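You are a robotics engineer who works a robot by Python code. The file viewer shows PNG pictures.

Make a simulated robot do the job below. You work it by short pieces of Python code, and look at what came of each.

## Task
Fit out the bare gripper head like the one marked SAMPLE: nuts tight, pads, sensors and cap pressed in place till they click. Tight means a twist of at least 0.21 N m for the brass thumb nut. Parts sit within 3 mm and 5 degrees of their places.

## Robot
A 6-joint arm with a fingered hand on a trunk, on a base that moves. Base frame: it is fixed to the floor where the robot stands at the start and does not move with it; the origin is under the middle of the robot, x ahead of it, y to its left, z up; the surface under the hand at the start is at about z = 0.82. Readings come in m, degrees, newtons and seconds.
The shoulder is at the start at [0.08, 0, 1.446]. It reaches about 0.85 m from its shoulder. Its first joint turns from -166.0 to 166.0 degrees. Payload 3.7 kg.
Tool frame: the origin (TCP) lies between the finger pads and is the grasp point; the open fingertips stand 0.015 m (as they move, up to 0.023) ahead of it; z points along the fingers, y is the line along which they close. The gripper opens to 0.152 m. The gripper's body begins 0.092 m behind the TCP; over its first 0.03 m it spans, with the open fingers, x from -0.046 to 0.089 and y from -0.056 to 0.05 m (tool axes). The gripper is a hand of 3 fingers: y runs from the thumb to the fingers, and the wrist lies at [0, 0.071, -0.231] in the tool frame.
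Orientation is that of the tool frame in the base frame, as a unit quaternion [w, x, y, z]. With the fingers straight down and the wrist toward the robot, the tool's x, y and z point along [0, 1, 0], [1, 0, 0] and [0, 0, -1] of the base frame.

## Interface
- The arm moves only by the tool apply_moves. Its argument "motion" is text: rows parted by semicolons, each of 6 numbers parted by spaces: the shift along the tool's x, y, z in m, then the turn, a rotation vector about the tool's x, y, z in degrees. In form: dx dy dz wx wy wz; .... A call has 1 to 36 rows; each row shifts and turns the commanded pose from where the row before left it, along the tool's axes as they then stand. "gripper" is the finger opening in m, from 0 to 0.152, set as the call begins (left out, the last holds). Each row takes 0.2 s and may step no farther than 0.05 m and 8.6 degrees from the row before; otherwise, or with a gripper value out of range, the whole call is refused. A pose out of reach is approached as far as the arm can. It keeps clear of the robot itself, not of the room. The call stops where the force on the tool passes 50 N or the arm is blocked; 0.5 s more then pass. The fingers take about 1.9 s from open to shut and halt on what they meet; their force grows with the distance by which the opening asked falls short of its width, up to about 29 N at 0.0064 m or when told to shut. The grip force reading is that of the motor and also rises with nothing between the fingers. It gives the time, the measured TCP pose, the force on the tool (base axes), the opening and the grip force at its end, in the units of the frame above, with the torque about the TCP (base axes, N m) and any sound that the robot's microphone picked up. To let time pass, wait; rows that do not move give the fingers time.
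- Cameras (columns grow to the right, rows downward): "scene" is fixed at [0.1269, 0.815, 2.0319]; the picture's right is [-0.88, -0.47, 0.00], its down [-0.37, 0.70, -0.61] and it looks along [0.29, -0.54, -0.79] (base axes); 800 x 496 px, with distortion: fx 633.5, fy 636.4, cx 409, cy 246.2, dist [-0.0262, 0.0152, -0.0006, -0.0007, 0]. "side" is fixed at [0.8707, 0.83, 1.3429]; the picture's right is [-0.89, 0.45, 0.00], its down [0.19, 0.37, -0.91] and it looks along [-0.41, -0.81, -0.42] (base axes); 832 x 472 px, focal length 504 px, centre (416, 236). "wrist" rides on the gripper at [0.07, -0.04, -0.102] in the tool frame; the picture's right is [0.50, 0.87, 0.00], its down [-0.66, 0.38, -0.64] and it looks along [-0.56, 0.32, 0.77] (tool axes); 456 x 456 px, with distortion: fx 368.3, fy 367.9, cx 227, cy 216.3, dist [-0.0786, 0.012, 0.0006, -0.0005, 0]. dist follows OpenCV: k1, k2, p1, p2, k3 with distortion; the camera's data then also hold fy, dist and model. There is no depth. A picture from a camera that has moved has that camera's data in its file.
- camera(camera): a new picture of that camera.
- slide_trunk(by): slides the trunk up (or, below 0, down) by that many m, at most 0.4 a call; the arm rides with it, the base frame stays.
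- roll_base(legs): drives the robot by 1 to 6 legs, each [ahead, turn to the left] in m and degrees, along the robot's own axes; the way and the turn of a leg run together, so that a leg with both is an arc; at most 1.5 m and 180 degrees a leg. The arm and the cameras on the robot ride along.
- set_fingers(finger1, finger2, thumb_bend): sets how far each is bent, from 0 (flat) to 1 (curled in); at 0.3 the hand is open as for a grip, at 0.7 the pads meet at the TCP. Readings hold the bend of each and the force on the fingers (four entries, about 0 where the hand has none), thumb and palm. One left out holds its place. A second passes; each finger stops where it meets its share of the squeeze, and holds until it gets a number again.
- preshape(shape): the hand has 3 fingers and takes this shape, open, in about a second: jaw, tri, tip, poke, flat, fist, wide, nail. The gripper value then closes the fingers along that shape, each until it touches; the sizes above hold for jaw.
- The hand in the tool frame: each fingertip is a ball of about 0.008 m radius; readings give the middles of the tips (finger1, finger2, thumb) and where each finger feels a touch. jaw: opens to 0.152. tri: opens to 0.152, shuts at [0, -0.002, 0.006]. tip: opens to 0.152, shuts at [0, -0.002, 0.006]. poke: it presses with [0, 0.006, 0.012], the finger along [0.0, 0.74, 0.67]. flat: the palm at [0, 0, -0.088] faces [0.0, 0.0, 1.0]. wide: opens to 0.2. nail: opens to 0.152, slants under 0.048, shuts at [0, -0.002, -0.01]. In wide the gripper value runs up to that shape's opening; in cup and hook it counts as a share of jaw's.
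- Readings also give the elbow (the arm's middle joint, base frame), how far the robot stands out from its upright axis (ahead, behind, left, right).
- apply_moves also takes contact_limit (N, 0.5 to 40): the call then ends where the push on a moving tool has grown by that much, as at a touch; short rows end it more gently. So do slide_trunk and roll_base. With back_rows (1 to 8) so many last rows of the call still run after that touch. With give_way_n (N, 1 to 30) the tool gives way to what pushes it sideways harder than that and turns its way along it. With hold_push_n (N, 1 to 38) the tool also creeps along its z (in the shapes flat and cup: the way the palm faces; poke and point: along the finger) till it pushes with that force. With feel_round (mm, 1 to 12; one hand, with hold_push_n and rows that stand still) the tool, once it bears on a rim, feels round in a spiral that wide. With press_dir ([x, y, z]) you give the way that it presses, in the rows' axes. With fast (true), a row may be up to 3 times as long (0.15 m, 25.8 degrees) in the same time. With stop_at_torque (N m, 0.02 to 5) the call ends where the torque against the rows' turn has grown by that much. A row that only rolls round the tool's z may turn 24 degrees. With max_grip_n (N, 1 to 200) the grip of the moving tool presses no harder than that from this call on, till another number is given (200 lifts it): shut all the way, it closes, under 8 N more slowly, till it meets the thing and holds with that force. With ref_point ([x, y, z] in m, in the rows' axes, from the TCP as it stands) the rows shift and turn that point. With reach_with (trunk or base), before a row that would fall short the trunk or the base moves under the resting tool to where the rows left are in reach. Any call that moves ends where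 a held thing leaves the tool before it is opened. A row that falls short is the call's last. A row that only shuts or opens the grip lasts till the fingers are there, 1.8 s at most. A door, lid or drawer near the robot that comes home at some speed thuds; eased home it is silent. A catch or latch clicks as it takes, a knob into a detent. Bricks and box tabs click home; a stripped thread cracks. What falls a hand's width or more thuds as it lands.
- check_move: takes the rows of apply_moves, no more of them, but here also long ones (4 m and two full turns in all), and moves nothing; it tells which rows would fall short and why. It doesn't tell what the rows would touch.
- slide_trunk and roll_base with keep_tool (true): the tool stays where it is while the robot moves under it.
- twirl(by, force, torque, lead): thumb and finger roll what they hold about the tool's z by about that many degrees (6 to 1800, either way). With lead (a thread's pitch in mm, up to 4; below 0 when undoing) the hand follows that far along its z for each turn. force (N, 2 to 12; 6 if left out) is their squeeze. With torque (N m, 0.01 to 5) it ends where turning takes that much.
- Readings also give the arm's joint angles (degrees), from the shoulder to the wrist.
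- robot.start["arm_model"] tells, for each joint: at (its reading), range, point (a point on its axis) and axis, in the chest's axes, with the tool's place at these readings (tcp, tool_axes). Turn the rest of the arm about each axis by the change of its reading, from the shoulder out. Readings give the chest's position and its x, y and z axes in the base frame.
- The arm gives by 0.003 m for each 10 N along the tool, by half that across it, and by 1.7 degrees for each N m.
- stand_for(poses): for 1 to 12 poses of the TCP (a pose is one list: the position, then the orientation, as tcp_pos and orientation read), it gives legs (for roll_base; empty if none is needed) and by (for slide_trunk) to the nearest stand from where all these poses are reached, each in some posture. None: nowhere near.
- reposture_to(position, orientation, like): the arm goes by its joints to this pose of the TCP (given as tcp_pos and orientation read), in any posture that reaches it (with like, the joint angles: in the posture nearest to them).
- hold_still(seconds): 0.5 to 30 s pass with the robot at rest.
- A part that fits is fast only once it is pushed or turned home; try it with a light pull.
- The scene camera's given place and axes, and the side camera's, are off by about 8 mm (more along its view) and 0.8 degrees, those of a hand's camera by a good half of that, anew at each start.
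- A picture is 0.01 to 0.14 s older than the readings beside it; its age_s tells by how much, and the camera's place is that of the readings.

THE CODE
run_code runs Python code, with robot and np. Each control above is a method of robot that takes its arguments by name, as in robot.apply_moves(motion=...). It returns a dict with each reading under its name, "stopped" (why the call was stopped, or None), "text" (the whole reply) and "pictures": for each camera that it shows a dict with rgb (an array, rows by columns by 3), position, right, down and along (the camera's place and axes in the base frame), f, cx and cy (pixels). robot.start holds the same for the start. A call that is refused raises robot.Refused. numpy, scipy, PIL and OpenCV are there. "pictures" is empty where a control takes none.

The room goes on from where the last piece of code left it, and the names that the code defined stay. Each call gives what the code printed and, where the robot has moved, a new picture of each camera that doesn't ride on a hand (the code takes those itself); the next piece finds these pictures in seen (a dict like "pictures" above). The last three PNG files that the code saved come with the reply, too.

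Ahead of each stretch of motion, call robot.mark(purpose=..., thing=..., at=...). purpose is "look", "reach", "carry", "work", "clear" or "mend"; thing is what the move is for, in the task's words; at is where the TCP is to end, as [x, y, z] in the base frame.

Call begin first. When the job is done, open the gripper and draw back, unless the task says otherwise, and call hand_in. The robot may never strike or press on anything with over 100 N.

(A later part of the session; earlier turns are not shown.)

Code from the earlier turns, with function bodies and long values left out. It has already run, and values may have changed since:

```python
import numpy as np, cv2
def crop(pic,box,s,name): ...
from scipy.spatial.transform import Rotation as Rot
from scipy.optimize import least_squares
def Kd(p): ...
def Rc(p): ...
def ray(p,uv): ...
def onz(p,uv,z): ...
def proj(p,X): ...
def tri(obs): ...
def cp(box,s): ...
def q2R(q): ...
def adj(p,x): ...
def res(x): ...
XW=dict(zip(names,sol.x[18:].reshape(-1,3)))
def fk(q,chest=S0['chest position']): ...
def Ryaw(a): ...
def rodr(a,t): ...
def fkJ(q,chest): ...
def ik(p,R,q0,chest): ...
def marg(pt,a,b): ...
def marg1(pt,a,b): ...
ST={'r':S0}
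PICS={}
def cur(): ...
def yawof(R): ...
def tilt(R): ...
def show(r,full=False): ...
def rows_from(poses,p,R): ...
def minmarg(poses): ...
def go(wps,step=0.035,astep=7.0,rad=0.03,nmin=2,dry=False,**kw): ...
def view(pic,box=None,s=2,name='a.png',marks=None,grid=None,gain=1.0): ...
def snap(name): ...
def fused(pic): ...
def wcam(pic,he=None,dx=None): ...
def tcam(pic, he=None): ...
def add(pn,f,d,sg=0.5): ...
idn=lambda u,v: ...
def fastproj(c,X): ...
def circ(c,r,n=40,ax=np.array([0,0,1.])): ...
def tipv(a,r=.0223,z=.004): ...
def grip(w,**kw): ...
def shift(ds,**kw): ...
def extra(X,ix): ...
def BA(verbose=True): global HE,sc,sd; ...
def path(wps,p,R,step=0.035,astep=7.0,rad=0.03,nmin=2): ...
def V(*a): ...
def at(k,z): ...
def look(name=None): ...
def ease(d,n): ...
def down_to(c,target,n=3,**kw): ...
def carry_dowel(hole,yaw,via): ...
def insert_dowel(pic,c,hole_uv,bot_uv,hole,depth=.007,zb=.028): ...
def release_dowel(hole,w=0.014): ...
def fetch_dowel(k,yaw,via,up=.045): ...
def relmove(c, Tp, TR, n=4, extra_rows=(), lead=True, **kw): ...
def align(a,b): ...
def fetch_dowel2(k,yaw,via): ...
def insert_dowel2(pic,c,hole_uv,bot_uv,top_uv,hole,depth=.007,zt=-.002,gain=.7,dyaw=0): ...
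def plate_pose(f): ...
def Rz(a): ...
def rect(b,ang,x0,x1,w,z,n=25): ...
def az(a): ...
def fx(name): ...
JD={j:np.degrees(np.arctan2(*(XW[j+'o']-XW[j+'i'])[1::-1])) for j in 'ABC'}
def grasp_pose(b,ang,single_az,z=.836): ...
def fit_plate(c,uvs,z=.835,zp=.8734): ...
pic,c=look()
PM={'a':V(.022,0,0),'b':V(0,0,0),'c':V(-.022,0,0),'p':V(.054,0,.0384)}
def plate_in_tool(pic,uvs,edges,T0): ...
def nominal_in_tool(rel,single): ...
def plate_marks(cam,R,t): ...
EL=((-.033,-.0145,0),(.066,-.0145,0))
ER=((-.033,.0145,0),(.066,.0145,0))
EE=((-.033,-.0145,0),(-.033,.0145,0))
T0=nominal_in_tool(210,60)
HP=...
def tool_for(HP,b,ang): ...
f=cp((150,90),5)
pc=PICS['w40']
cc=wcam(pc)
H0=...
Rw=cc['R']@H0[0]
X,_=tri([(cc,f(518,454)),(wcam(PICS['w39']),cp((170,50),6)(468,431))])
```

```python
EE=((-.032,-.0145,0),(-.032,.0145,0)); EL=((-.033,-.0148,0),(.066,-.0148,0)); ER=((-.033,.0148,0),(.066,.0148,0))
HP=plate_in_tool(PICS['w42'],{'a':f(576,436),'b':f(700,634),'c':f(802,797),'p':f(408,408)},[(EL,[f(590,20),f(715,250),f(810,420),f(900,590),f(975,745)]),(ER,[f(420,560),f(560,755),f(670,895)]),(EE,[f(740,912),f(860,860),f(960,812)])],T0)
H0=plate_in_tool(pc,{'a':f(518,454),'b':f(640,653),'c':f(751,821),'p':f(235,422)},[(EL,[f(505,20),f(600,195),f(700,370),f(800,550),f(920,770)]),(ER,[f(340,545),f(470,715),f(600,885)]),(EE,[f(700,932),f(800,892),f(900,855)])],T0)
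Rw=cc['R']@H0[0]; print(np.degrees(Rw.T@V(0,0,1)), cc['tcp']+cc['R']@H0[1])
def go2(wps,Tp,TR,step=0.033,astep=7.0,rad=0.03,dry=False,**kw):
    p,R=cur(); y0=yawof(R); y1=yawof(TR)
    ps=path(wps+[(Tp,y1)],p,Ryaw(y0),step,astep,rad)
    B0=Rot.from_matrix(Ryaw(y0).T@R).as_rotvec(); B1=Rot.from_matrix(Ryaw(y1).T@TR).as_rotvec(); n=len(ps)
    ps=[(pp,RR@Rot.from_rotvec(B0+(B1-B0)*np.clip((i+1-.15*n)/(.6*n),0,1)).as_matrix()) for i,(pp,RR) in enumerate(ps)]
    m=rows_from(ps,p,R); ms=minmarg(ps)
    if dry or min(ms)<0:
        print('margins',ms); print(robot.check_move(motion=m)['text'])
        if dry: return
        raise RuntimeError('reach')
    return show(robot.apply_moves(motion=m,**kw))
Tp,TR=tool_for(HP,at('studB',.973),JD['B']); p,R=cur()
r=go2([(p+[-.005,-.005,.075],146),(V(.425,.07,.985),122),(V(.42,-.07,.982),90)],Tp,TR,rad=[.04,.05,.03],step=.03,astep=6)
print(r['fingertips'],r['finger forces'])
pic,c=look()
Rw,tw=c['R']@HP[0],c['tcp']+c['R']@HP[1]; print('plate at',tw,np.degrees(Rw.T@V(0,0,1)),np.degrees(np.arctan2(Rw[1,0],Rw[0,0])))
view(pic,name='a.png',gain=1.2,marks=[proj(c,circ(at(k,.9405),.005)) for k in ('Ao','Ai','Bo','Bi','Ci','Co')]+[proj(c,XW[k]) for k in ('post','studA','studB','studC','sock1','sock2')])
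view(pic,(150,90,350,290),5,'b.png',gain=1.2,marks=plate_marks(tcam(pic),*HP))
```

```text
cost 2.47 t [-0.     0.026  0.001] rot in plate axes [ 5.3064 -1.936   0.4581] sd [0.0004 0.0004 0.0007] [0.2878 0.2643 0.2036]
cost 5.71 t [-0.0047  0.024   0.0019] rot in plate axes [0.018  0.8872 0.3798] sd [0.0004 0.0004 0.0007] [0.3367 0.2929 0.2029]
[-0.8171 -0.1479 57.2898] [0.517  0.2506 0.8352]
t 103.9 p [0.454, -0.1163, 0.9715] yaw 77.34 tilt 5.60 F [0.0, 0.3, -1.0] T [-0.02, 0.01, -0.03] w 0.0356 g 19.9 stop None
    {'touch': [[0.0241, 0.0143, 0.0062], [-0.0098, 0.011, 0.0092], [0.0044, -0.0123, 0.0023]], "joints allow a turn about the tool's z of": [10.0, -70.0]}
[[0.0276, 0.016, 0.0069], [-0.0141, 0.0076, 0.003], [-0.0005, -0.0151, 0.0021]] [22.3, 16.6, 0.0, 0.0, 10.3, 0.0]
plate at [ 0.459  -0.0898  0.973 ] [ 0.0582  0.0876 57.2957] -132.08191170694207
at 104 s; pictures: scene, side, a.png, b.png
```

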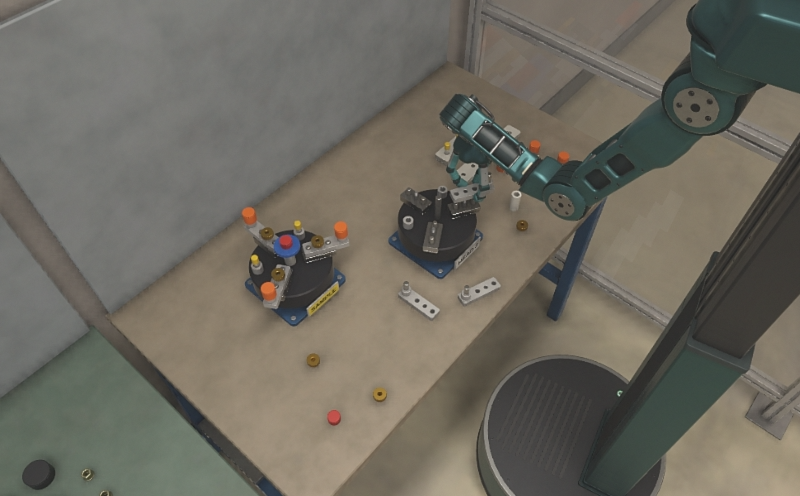

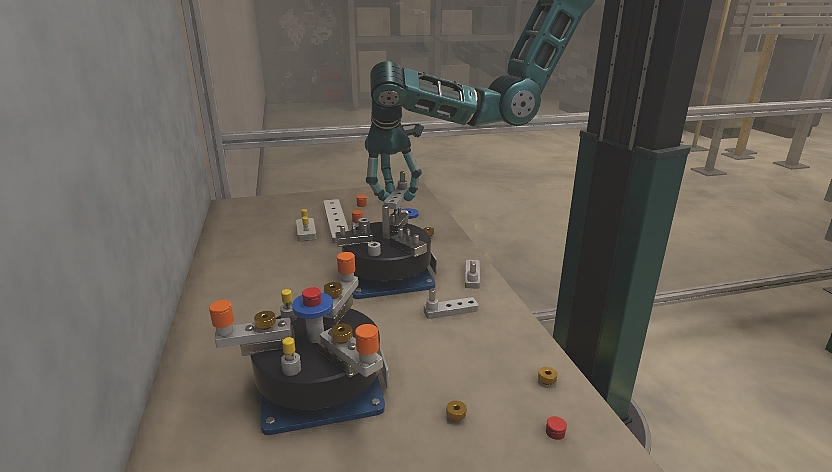

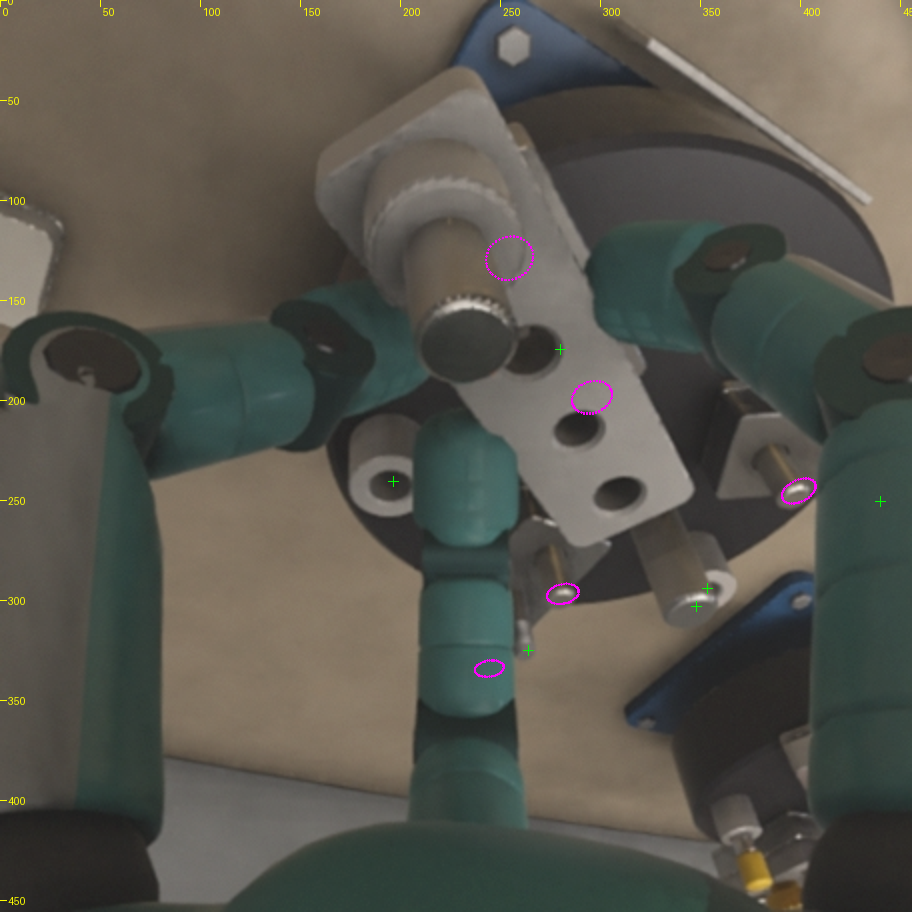

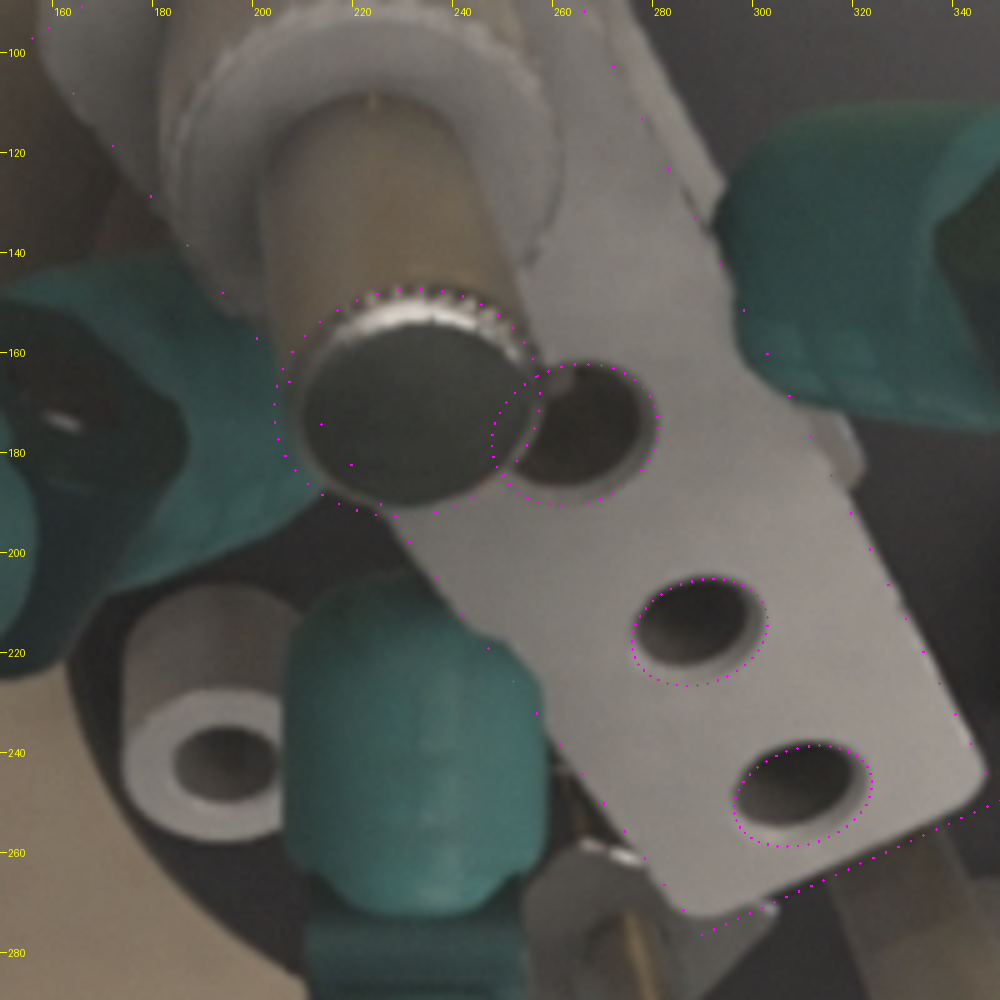

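```python
view(pic,(245,215,415,335),6,'a.png',gain=1.5)
view(pic,(220,0,300,100),8,'b.png',gain=1.3)
```

```text
at 104 s; pictures: a.png, b.png
```

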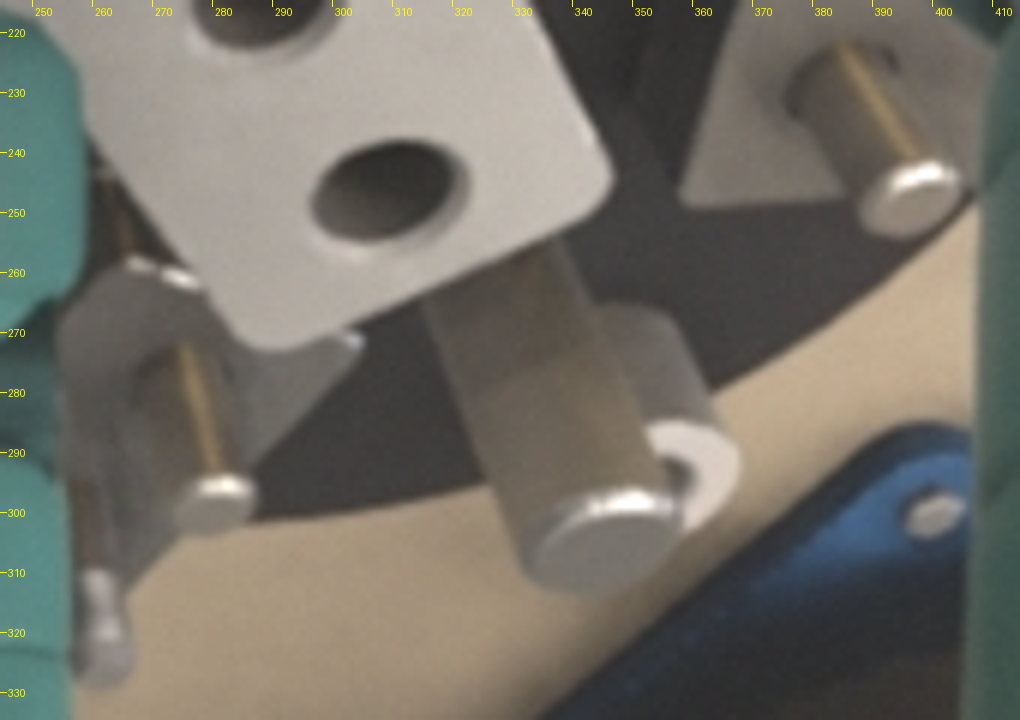

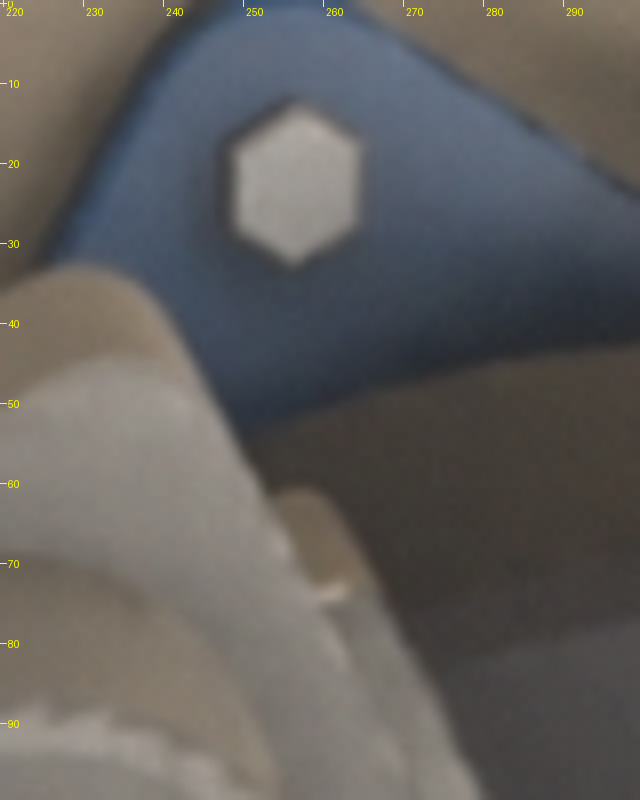

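```python
n=pic['name']; g=cp((245,215),6)
add(n,g,{'post':(603,550),'studA':(102,668),'Ci':(842,80),'Ai':(183,377)},0.6); add(n,cp((220,0),8),{'H_b3':(297,186)},0.4); add(n,idn,{'sock1':(194.7,242.4)},0.4)
sdX=BA(); c=wcam(pic); print(pic['dx'])
for k,uv in (('Ci',g(910,205)),('Ai',g(214,511))):
    o,v=ray(c,uv); A=np.c_[v,-V(0,0,1)]; s=np.linalg.lstsq(A,XW[k]-o,rcond=None)[0]; print(k,'dowel height',s[1],np.linalg.norm(A@s-(XW[k]-o)))
f=cp((150,90),5)
HP=plate_in_tool(pic,{'a':f(577,434),'b':f(699,631),'c':f(801,793),'p':f(412,415)},[(EL,[f(860,510),f(915,625),f(970,735)]),(ER,[f(420,560),f(560,752),f(670,890)]),(EE,[f(740,908),f(860,855),f(960,807)])],T0)
Rw,tw=c['R']@HP[0],c['tcp']+c['R']@HP[1]; print('plate at',tw,np.degrees(Rw.T@V(0,0,1)),np.degrees(np.arctan2(Rw[1,0],Rw[0,0])),XW['studB'],JD['B'])
```

```text
cost 75.25257463229828 HE [-0.0023  0.0048 -0.0049 -0.005  -0.0006 -0.0031] sd [0.0004 0.0005 0.0008 0.0012 0.0014 0.0015] cam in tool [ 0.0684 -0.0417 -0.1088]
  outlier w10 Bo [0.9354 0.8565]
[-0.0012  0.0005 -0.0001  0.0001  0.0001 -0.0001]
Ci dowel height 0.017693999732093117 0.0006891921157119415
Ai dowel height 0.01810923040896163 0.0003162671585026855
cost 2.02 t [0.0006 0.0255 0.0005] rot in plate axes [ 4.9335 -2.5786  0.1606] sd [0.0005 0.0005 0.0008] [0.2805 0.3249 0.2652]
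plate at [ 0.457  -0.0897  0.9734] [ 0.7087 -0.2982 57.2906] -132.34627357646332 [ 0.456  -0.0898  0.9475] -132.17004830026045
at 104 s; pictures: none, as the robot has not moved
```

```python
Tp,TR=tool_for(HP,at('studB',.9645),JD['B'])
w=Rot.from_matrix(TR@c['R'].T).as_rotvec(); print(np.degrees(w))
TR=Rot.from_rotvec(w*.5).as_matrix()@c['R']; Tp=at('studB',.9645)-TR@HP[1]; print(Tp-c['tcp'])
r=relmove(c,Tp,TR,3,[V(0,0,-.002)]*14,contact_limit=6); print(r['fingertips'],r['finger forces'])
pic,c=look(); print('plate at',c['tcp']+c['R']@HP[1])
view(pic,(150,90,350,290),5,'b.png',gain=1.2,marks=plate_marks(tcam(pic),*HP))
```

```text
[ 0.324  -0.6973  0.1781]
[-0.001  -0.0001 -0.009 ]
t 107.5 p [0.4508, -0.1134, 0.9352] yaw 77.46 tilt 5.54 F [1.9, 2.2, 4.0] T [0.1, -0.03, -0.02] w 0.0356 g 19.9 stop None
    {'touch': [[0.0233, 0.0141, 0.0057], [-0.0101, 0.0108, 0.0088], [0.0049, -0.013, 0.0024]], "joints allow a turn about the tool's z of": [20.0, -70.0]}
[[0.0276, 0.016, 0.0069], [-0.0153, 0.0087, 0.0028], [0.0004, -0.0149, 0.0023]] [22.4, 17.7, 0.1, 0.0, 10.4, 0.0]
plate at [ 0.4558 -0.0891  0.9374]
at 108 s; pictures: scene, side, b.png
```

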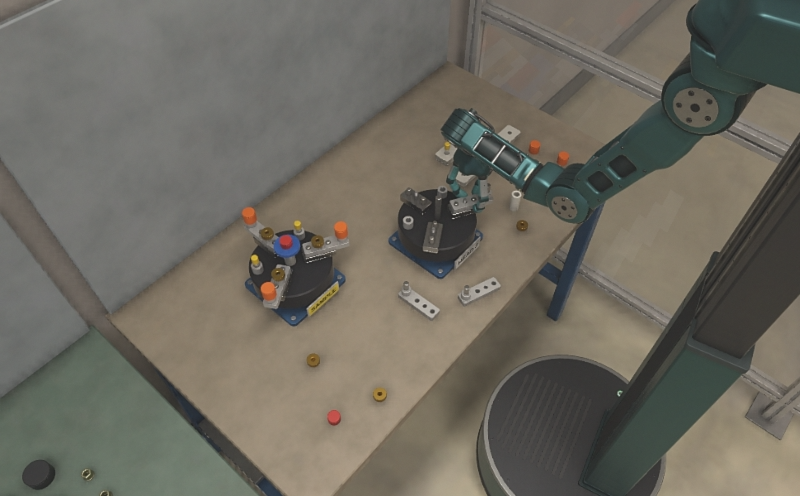

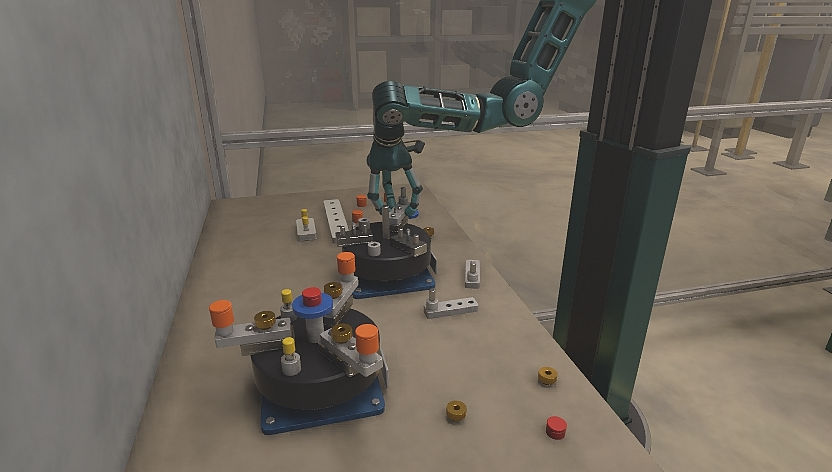

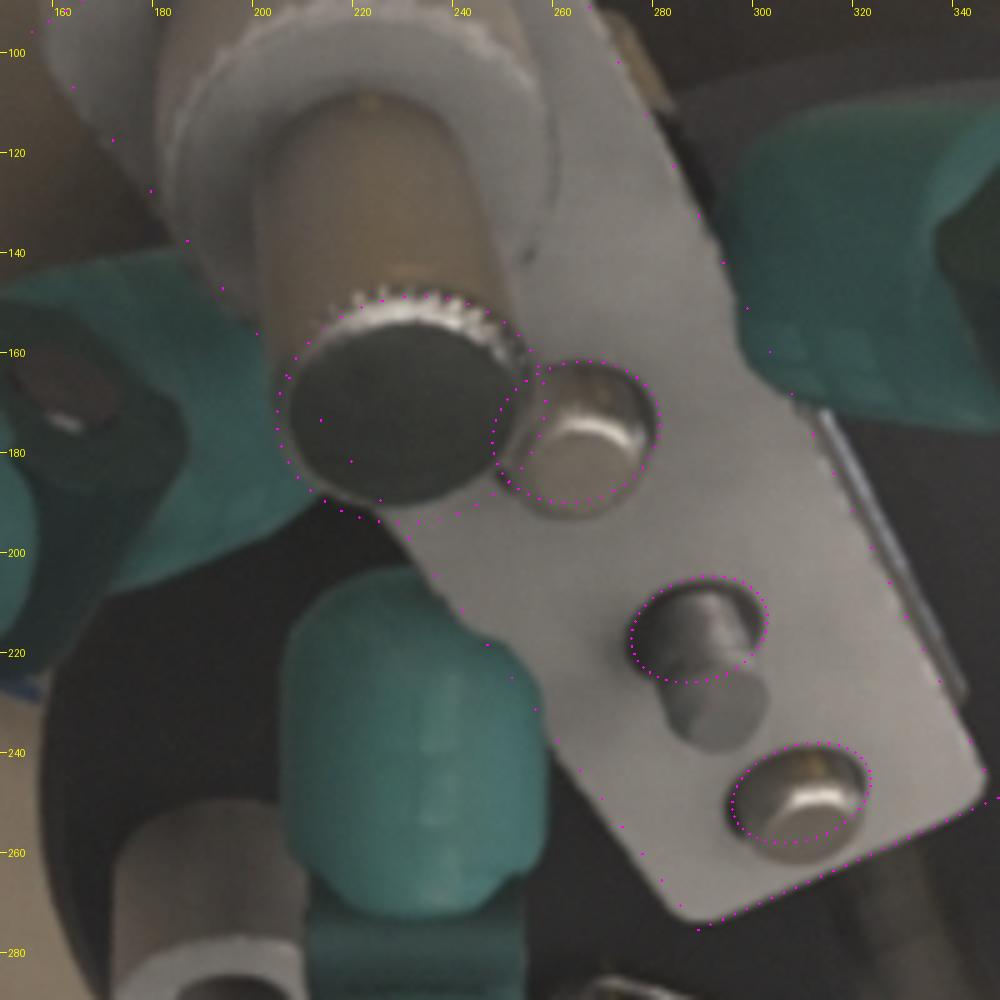

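```python
robot.mark(purpose='clear',thing='finger plate',at=[.451,-.113,.995])
r=grip(0.064)
pic,c=look(); 
view(pic,(150,90,350,290),4,'c.png',gain=1.2,marks=plate_marks(c,Rz(JD['B']),at('studB',.9378)))
b,ang,_,_=plate_pose('F2'); Y2=ang+150; G=grasp_pose(b,ang,Y2-60,.8355)
robot.mark(purpose='reach',thing='finger plate',at=list(G))
p,R=cur()
r=go2([(p+[0,0,.07],79),(V(.435,.02,1.0),115),(G+[0,0,.10],Y2)],G+[0,0,.045],Ryaw(Y2),rad=[.018,.04,.03],step=.03)
pic,c=look(); print(pic['name'],G-c['tcp'])
view(pic,name='a.png',marks=plate_marks(c,Rz(ang),b),gain=1.1)
view(pic,(90,70,330,200),5,'b.png',gain=1.1)
```

```text
t 109.5 p [0.4507, -0.1135, 0.9351] yaw 77.46 tilt 5.49 F [0.2, -0.1, 0.1] T [0.0, -0.01, 0.01] w 0.0657 g 0.0 stop None
    {'mean force': [-0.01, 0.01, 0.33], "joints allow a turn about the tool's z of": [20.0, -70.0]}
t 113.2 p [0.4535, 0.133, 0.8792] yaw 138.01 tilt 0.46 F [-0.2, 0.0, 0.3] T [-0.02, -0.03, -0.02] w 0.0656 g 0.0 stop None
    {"joints allow a turn about the tool's z of": [290.0, -50.0]}
w46 [ 0.0004 -0.0007 -0.0445]
at 113 s; pictures: scene, side, c.png, a.png, b.png
```

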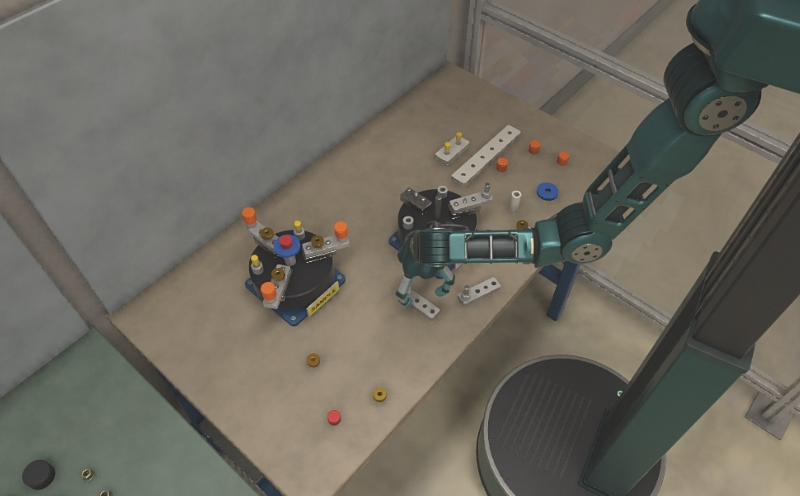

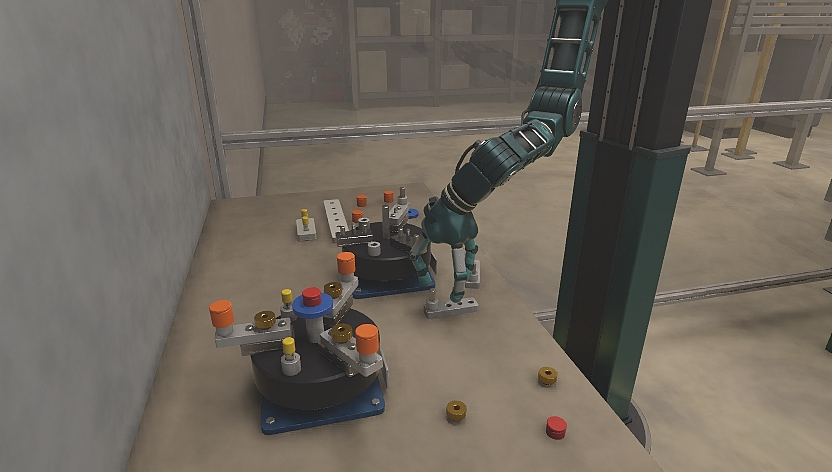

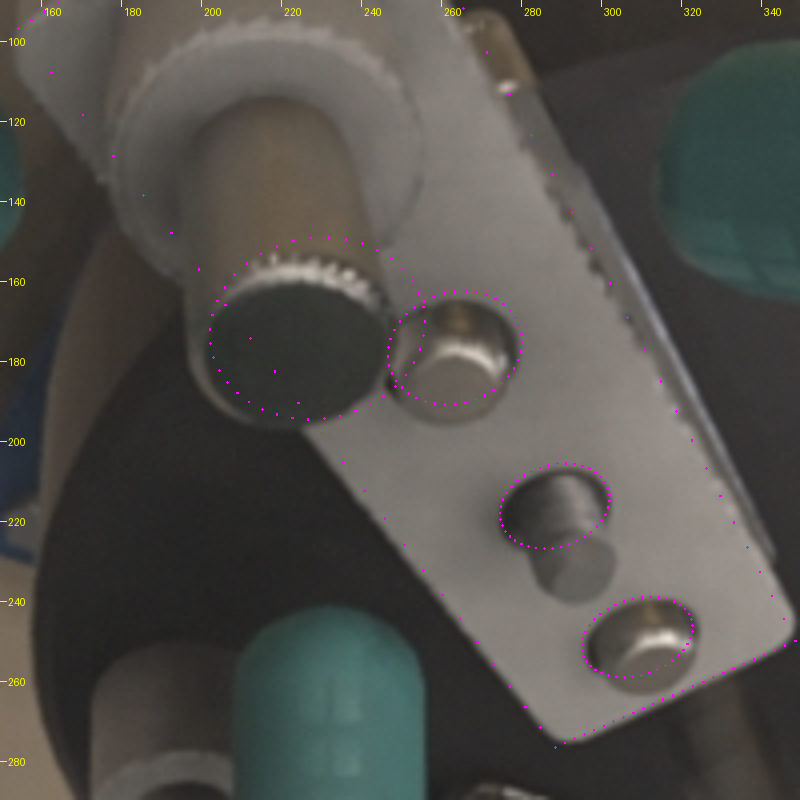

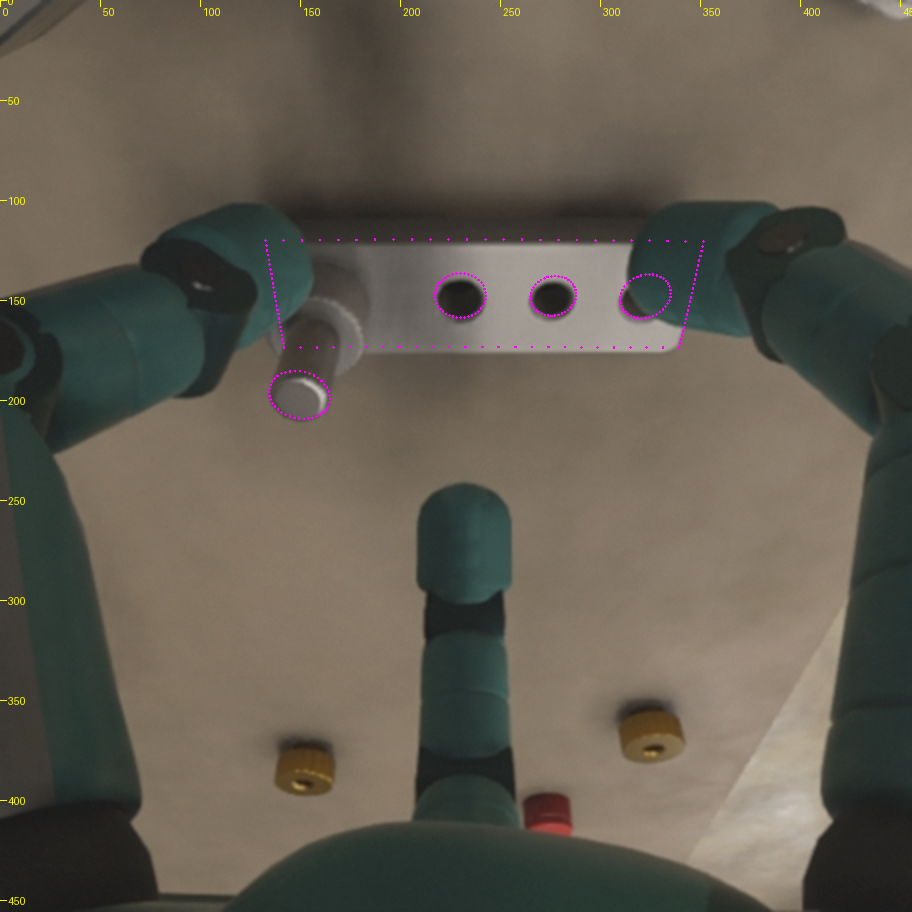

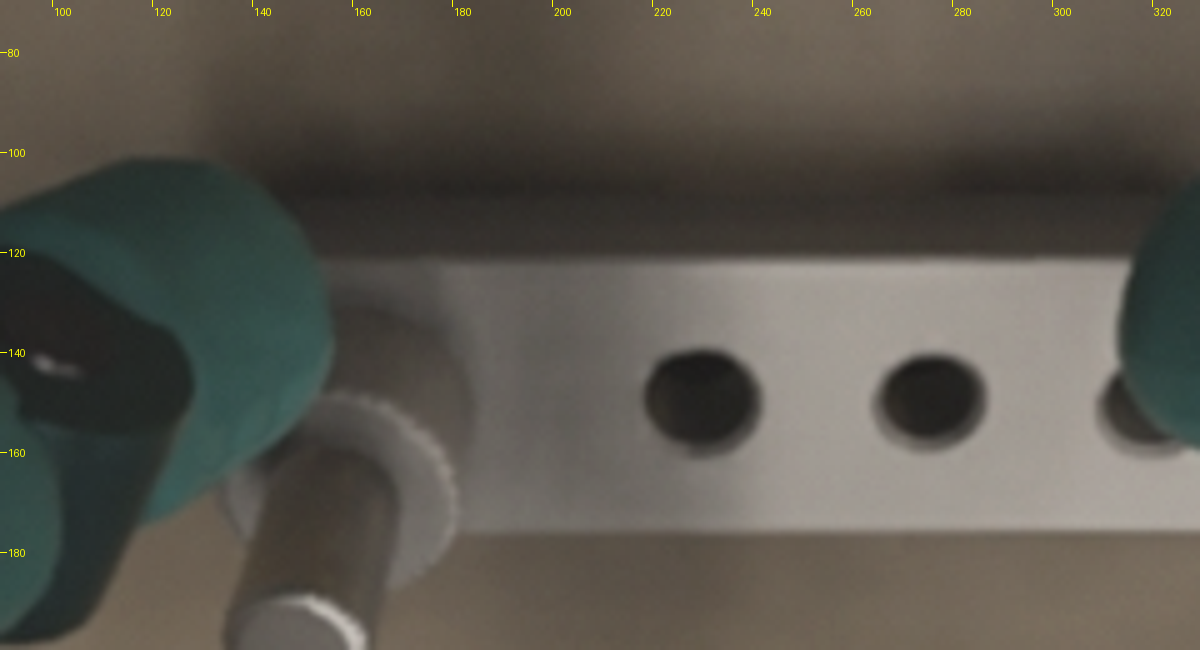

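```python
g=cp((90,70),5)
b,ang=fit_plate(c,{'a':g(703,404),'b':g(929,403),'p':(149.0,198.5)}); print(b,ang)
Y2=ang+150; G=grasp_pose(b,ang,Y2-60,.8358)
r=relmove(c,G,Rz(Y2-yawof(c['R']))@c['R'],5)
r=grip(0.0,max_grip_n=12); print(r['fingertips'],r['finger forces'])
robot.mark(purpose='carry',thing='finger plate',at=[.584,-.067,.94])
r=shift(ease([0,0,.04],4)); print(r['fingertips'],r['finger forces'])
pic,c=look()
view(pic,(100,120,380,290),4,'b.png',gain=1.3)
```

```text
scale 1.002 res 0.0003518148074552474
[0.4343 0.1473 0.835 ] -12.730839696901189
t 114.6 p [0.4535, 0.1325, 0.8352] yaw 137.54 tilt 0.36 F [0.0, -1.1, 1.4] T [-0.04, 0.03, 0.0] w 0.0656 g 0.0 stop None
    {'touch': [[0.0366, 0.0175, 0.0148], None, None], "joints allow a turn about the tool's z of": [70.0, -50.0]}
t 115.3 p [0.4536, 0.1324, 0.8352] yaw 137.54 tilt 0.34 F [0.6, -0.4, 1.3] T [-0.03, -0.03, 0.0] w 0.0522 g 0.1 stop None
    {'mean force': [0.12, 0.08, 1.61], 'touch': [None, None, [0.0011, -0.0363, 0.0148]], "joints allow a turn about the tool's z of": [70.0, -50.0]}
[[0.0304, 0.0178, 0.0061], [-0.0303, 0.0171, 0.0065], [0.0003, -0.0332, 0.0067]] [0.2, 0.0, 0.0, 0.0, 1.2, 0.0]
t 116.6 p [0.4536, 0.1319, 0.8755] yaw 137.54 tilt 0.46 F [0.4, -0.2, -0.4] T [-0.04, 0.03, 0.0] w 0.038 g 0.1 stop None
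    {"joints allow a turn about the tool's z of": [290.0, -50.0]}
[[0.0167, 0.01, 0.0057], [-0.0274, 0.016, 0.0061], [0.0009, -0.0297, 0.0061]] [0.0, 0.0, 0.0, 0.0, 0.0, 0.0]
at 117 s; pictures: scene, side, b.png
```

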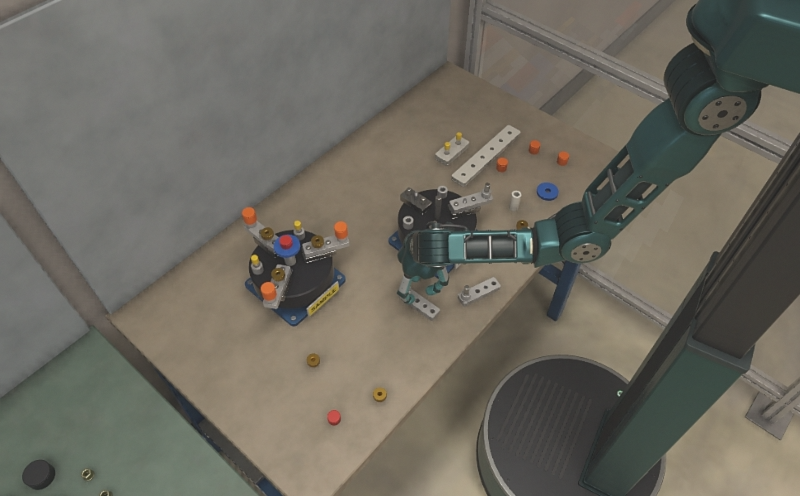

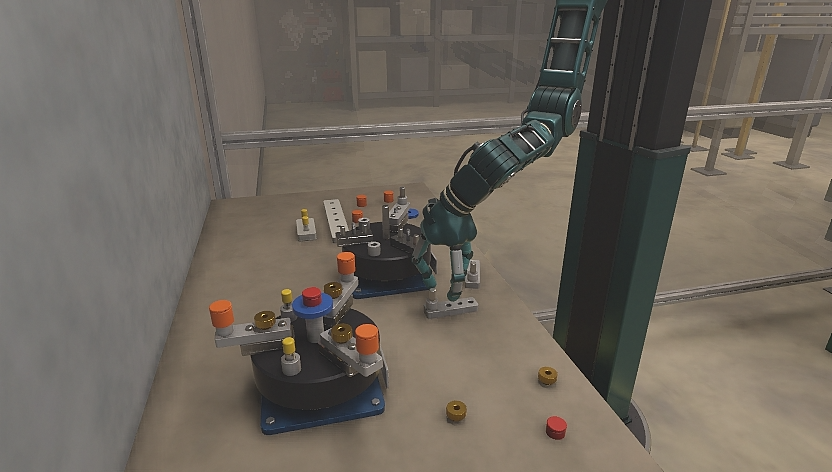

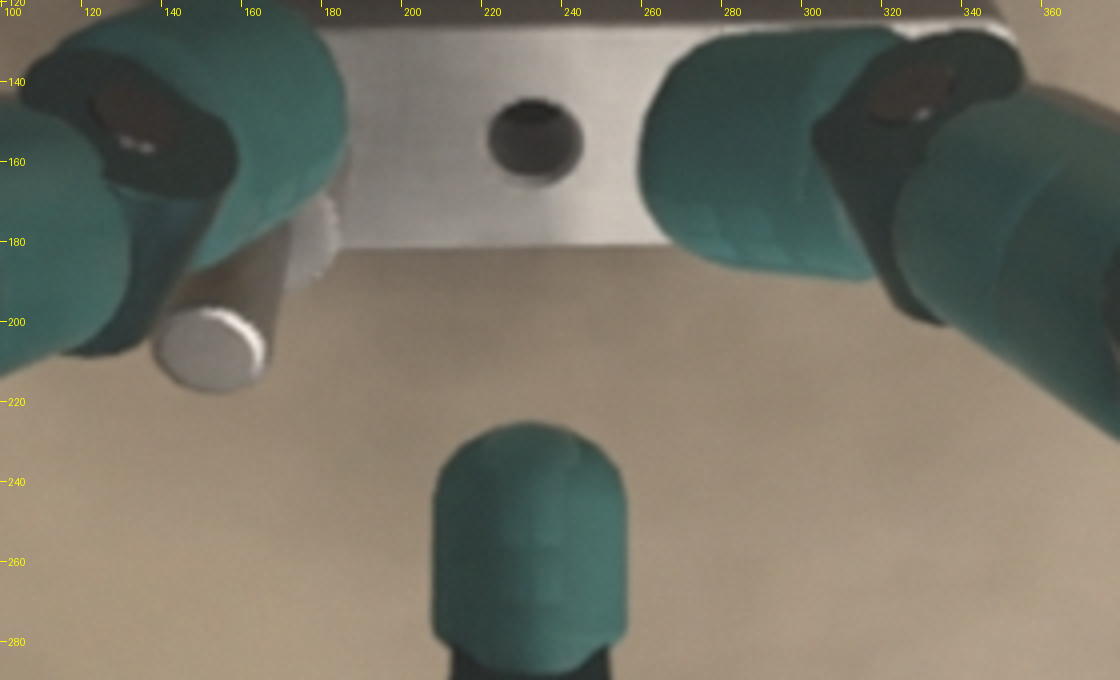

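```python
g=cp((100,120),4)
b2,ang2=fit_plate(c,{'a':g(535,143),'p':g(209,352)}); print(b2,ang2)
robot.mark(purpose='mend',thing='finger plate',at=list(G))
G=grasp_pose((b+b2)/2,ang,Y2-60,.8372)
r=relmove(c,G,c['R'],6,gripper=0.062)
assert r.get('touch') is None or all(t is None for t in r['touch']), r['touch']
def shut(F,n=1):
    r=grip(0.0,max_grip_n=F); k=0
    while r['finger_force']<0.6*F and k<2:
        r=show(robot.apply_moves(motion='0 0 0 0 0 0;0 0 0 0 0 0;0 0 0 0 0 0')); k+=1
    print(r['fingertips'],r['finger forces']); return r
r=shut(12)
pic,c=look()
view(pic,(100,120,380,290),4,'b.png',gain=1.3)
```

```text
scale 1.007 res 0.00010441803608784994
[0.4337 0.1459 0.835 ] -12.174451949063657
t 118.1 p [0.4526, 0.1345, 0.8389] yaw 137.54 tilt 0.46 F [-0.6, -0.2, 0.1] T [0.0, -0.01, 0.01] w 0.0614 g 0.0 stop None
    {"joints allow a turn about the tool's z of": [70.0, -50.0]}
t 119.4 p [0.4521, 0.1341, 0.8389] yaw 137.54 tilt 0.46 F [0.9, -0.5, -0.2] T [-0.01, -0.03, 0.02] w 0.0397 g 0.9 stop None
    {'mean force': [0.11, -0.27, 0.24], 'touch': [[0.0177, 0.0168, 0.0072], [-0.021, 0.0115, 0.0062], None], "joints allow a turn about the tool's z of": [70.0, -50.0]}
t 120.2 p [0.4522, 0.1342, 0.8387] yaw 137.54 tilt 0.46 F [0.6, 0.1, -0.1] T [-0.03, 0.02, -0.02] w 0.0371 g 12.0 stop None
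    {'mean force': [0.25, -0.25, -0.32], 'touch': [[0.0111, 0.0125, 0.005], [-0.0227, 0.0137, 0.006], [-0.0053, -0.0171, 0.0039]], "joints allow a turn about the tool's z of": [70.0, -50.0]}
[[0.0149, 0.0089, 0.0039], [-0.0277, 0.0161, 0.0058], [-0.0004, -0.0201, 0.0033]] [7.9, 13.1, 0.1, 0.0, 5.2, 0.0]
at 120 s; pictures: scene, side, b.png
```

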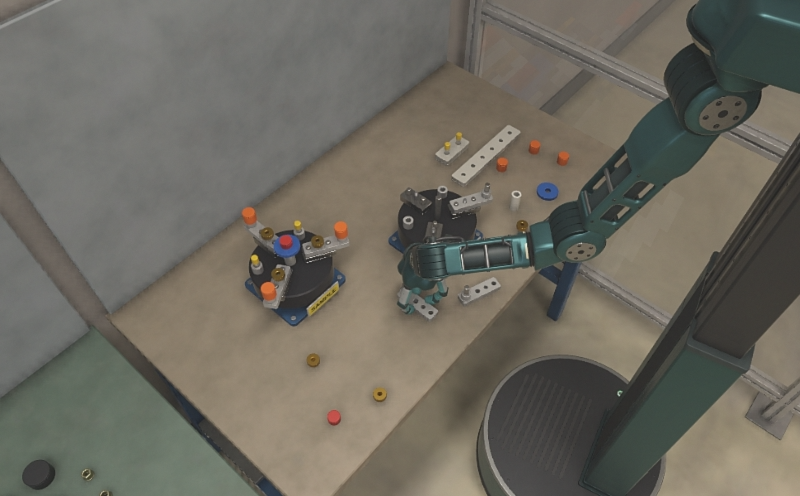

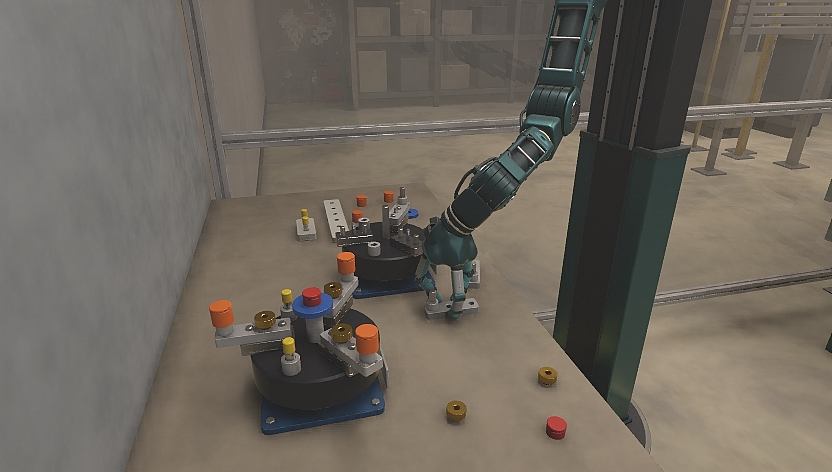

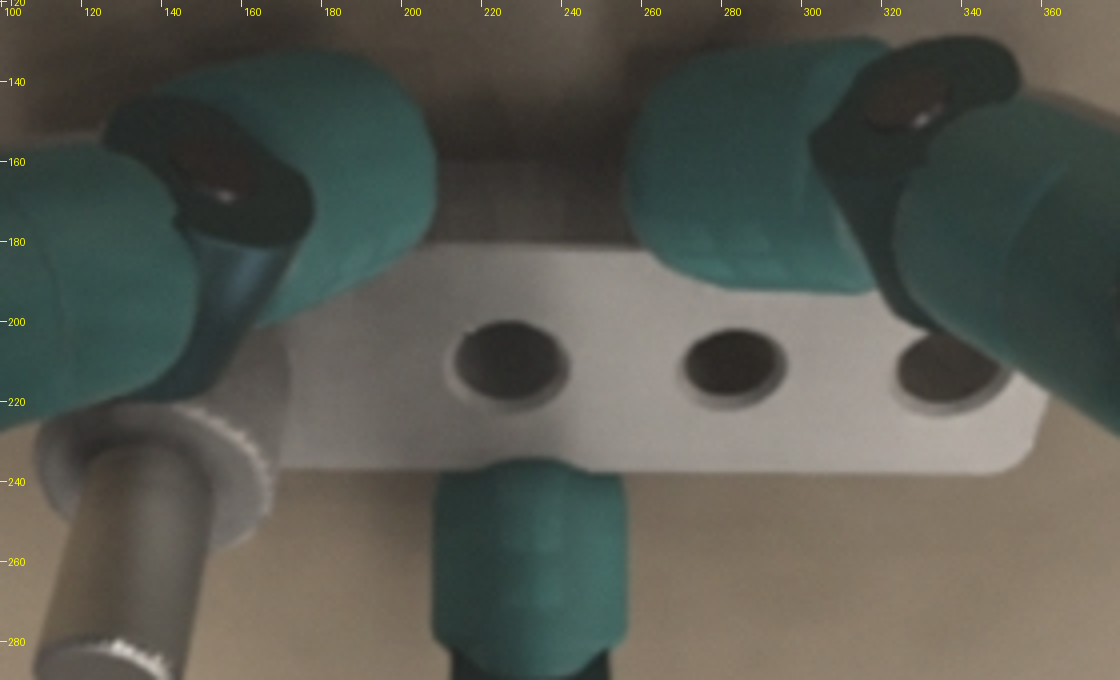

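```python
robot.mark(purpose='carry',thing='finger plate',at=[.584,-.067,.94])
r=shift(ease([0,0,.025],4)); print(r['fingertips'],r['finger forces'])
pic,c=look()
view(pic,(95,160,375,320),4,'b.png',gain=1.3)
```

```text
t 121.4 p [0.4525, 0.1341, 0.862] yaw 137.54 tilt 0.46 F [0.1, -0.2, -1.4] T [0.0, 0.01, 0.01] w 0.0369 g 11.8 stop None
    {'touch': [[0.0111, 0.0125, 0.0066], [-0.0225, 0.0131, 0.0064], [-0.0048, -0.0158, 0.0035]], "joints allow a turn about the tool's z of": [290.0, -50.0]}
[[0.0149, 0.0089, 0.0039], [-0.0277, 0.0161, 0.0058], [0.0002, -0.0194, 0.0025]] [7.9, 13.1, 0.1, 0.0, 4.9, 0.1]
at 121 s; pictures: scene, side, b.png
```

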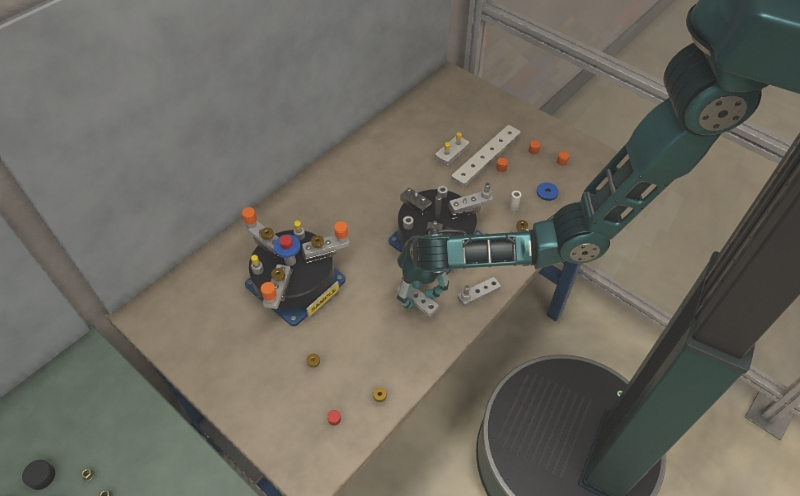

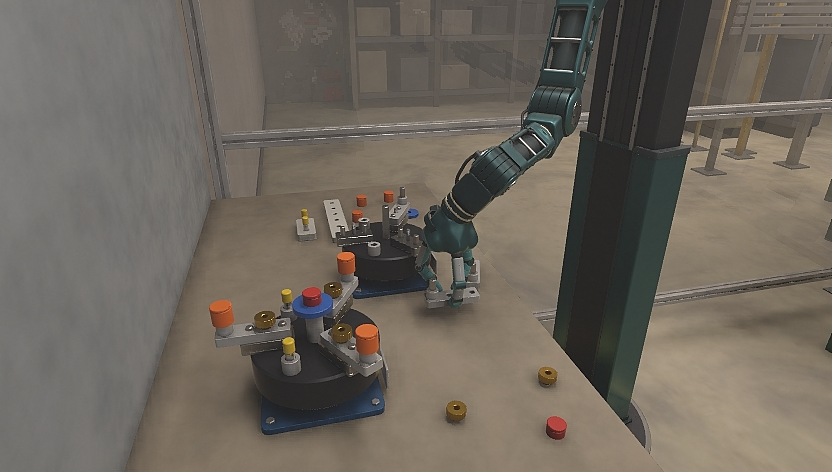

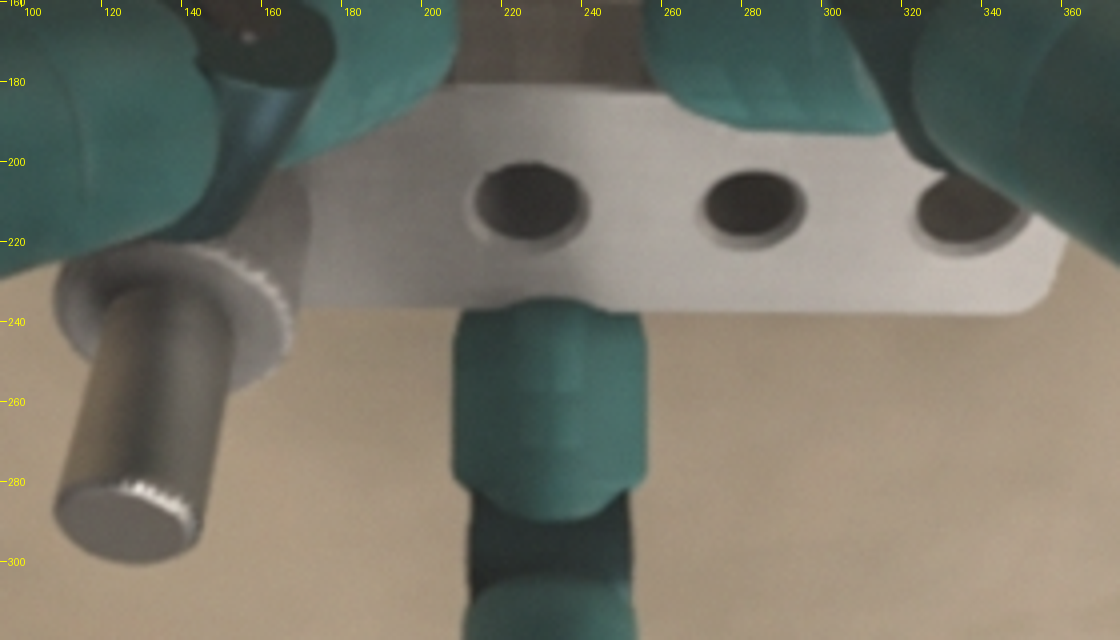

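```python
f=cp((95,160),4); T0=nominal_in_tool(150,-60)
HP=plate_in_tool(pic,{'a':f(527,207),'b':f(752,210),'c':f(972,214),'p':f(127,524)},[(EL,[f(460,84),f(560,88),f(650,92)]),(ER,[f(320,308),f(440,309),f(700,312),f(970,315)]),(EE,[f(1058,265)])],T0)
view(pic,(95,140,375,320),3,'c.png',gain=1.3,marks=plate_marks(tcam(pic),*HP))
Tp,TR=tool_for(HP,at('studA',.973),JD['A']); p,R=cur(); print(Tp,yawof(TR),tilt(TR))
r=go2([(p+[0,0,.08],137.5),(V(.53,.085,.99),137.5)],Tp,TR,rad=[.04,.04],step=.025,astep=6)
print(r['fingertips'],r['finger forces'])
pic,c=look()
Rw,tw=c['R']@HP[0],c['tcp']+c['R']@HP[1]; print('plate at',tw,np.degrees(Rw.T@V(0,0,1)),np.degrees(np.arctan2(Rw[1,0],Rw[0,0])))
view(pic,name='a.png',gain=1.2,marks=[proj(c,circ(at(k,.9415),.005)) for k in ('Ao','Ai','Bo','Bi','Ci','Co')]+[proj(c,XW[k]) for k in ('post','studA','studB','studC','sock1','sock2')])
view(pic,(95,100,375,320),4,'b.png',gain=1.2,marks=plate_marks(tcam(pic),*HP))
```

```text
cost 2.90 t [-0.0008  0.0236  0.003 ] rot in plate axes [-2.8512  0.2445 -0.6149] sd [0.0002 0.0002 0.0003] [0.4133 0.7898 0.6992]
[ 0.5816 -0.0715  0.9755] 138.3641426590855 2.861656219978536
t 125.2 p [0.5808, -0.0722, 0.9777] yaw 137.97 tilt 2.59 F [0.4, -0.2, -0.9] T [0.0, 0.01, -0.02] w 0.0368 g 12.2 stop None
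    {'touch': [[0.0113, 0.012, 0.0063], [-0.0225, 0.0132, 0.0062], [-0.0049, -0.0166, 0.0037]], "joints allow a turn about the tool's z of": [90.0, -20.0]}
[[0.0149, 0.0089, 0.0039], [-0.0277, 0.0161, 0.0058], [0.0002, -0.0194, 0.0025]] [7.9, 12.9, 0.0, 0.0, 4.9, 0.1]
plate at [ 0.5645 -0.0552  0.975 ] [ 0.1746 -0.3081 57.2947] -12.597011359774681
at 125 s; pictures: scene, side, c.png, a.png, b.png
```

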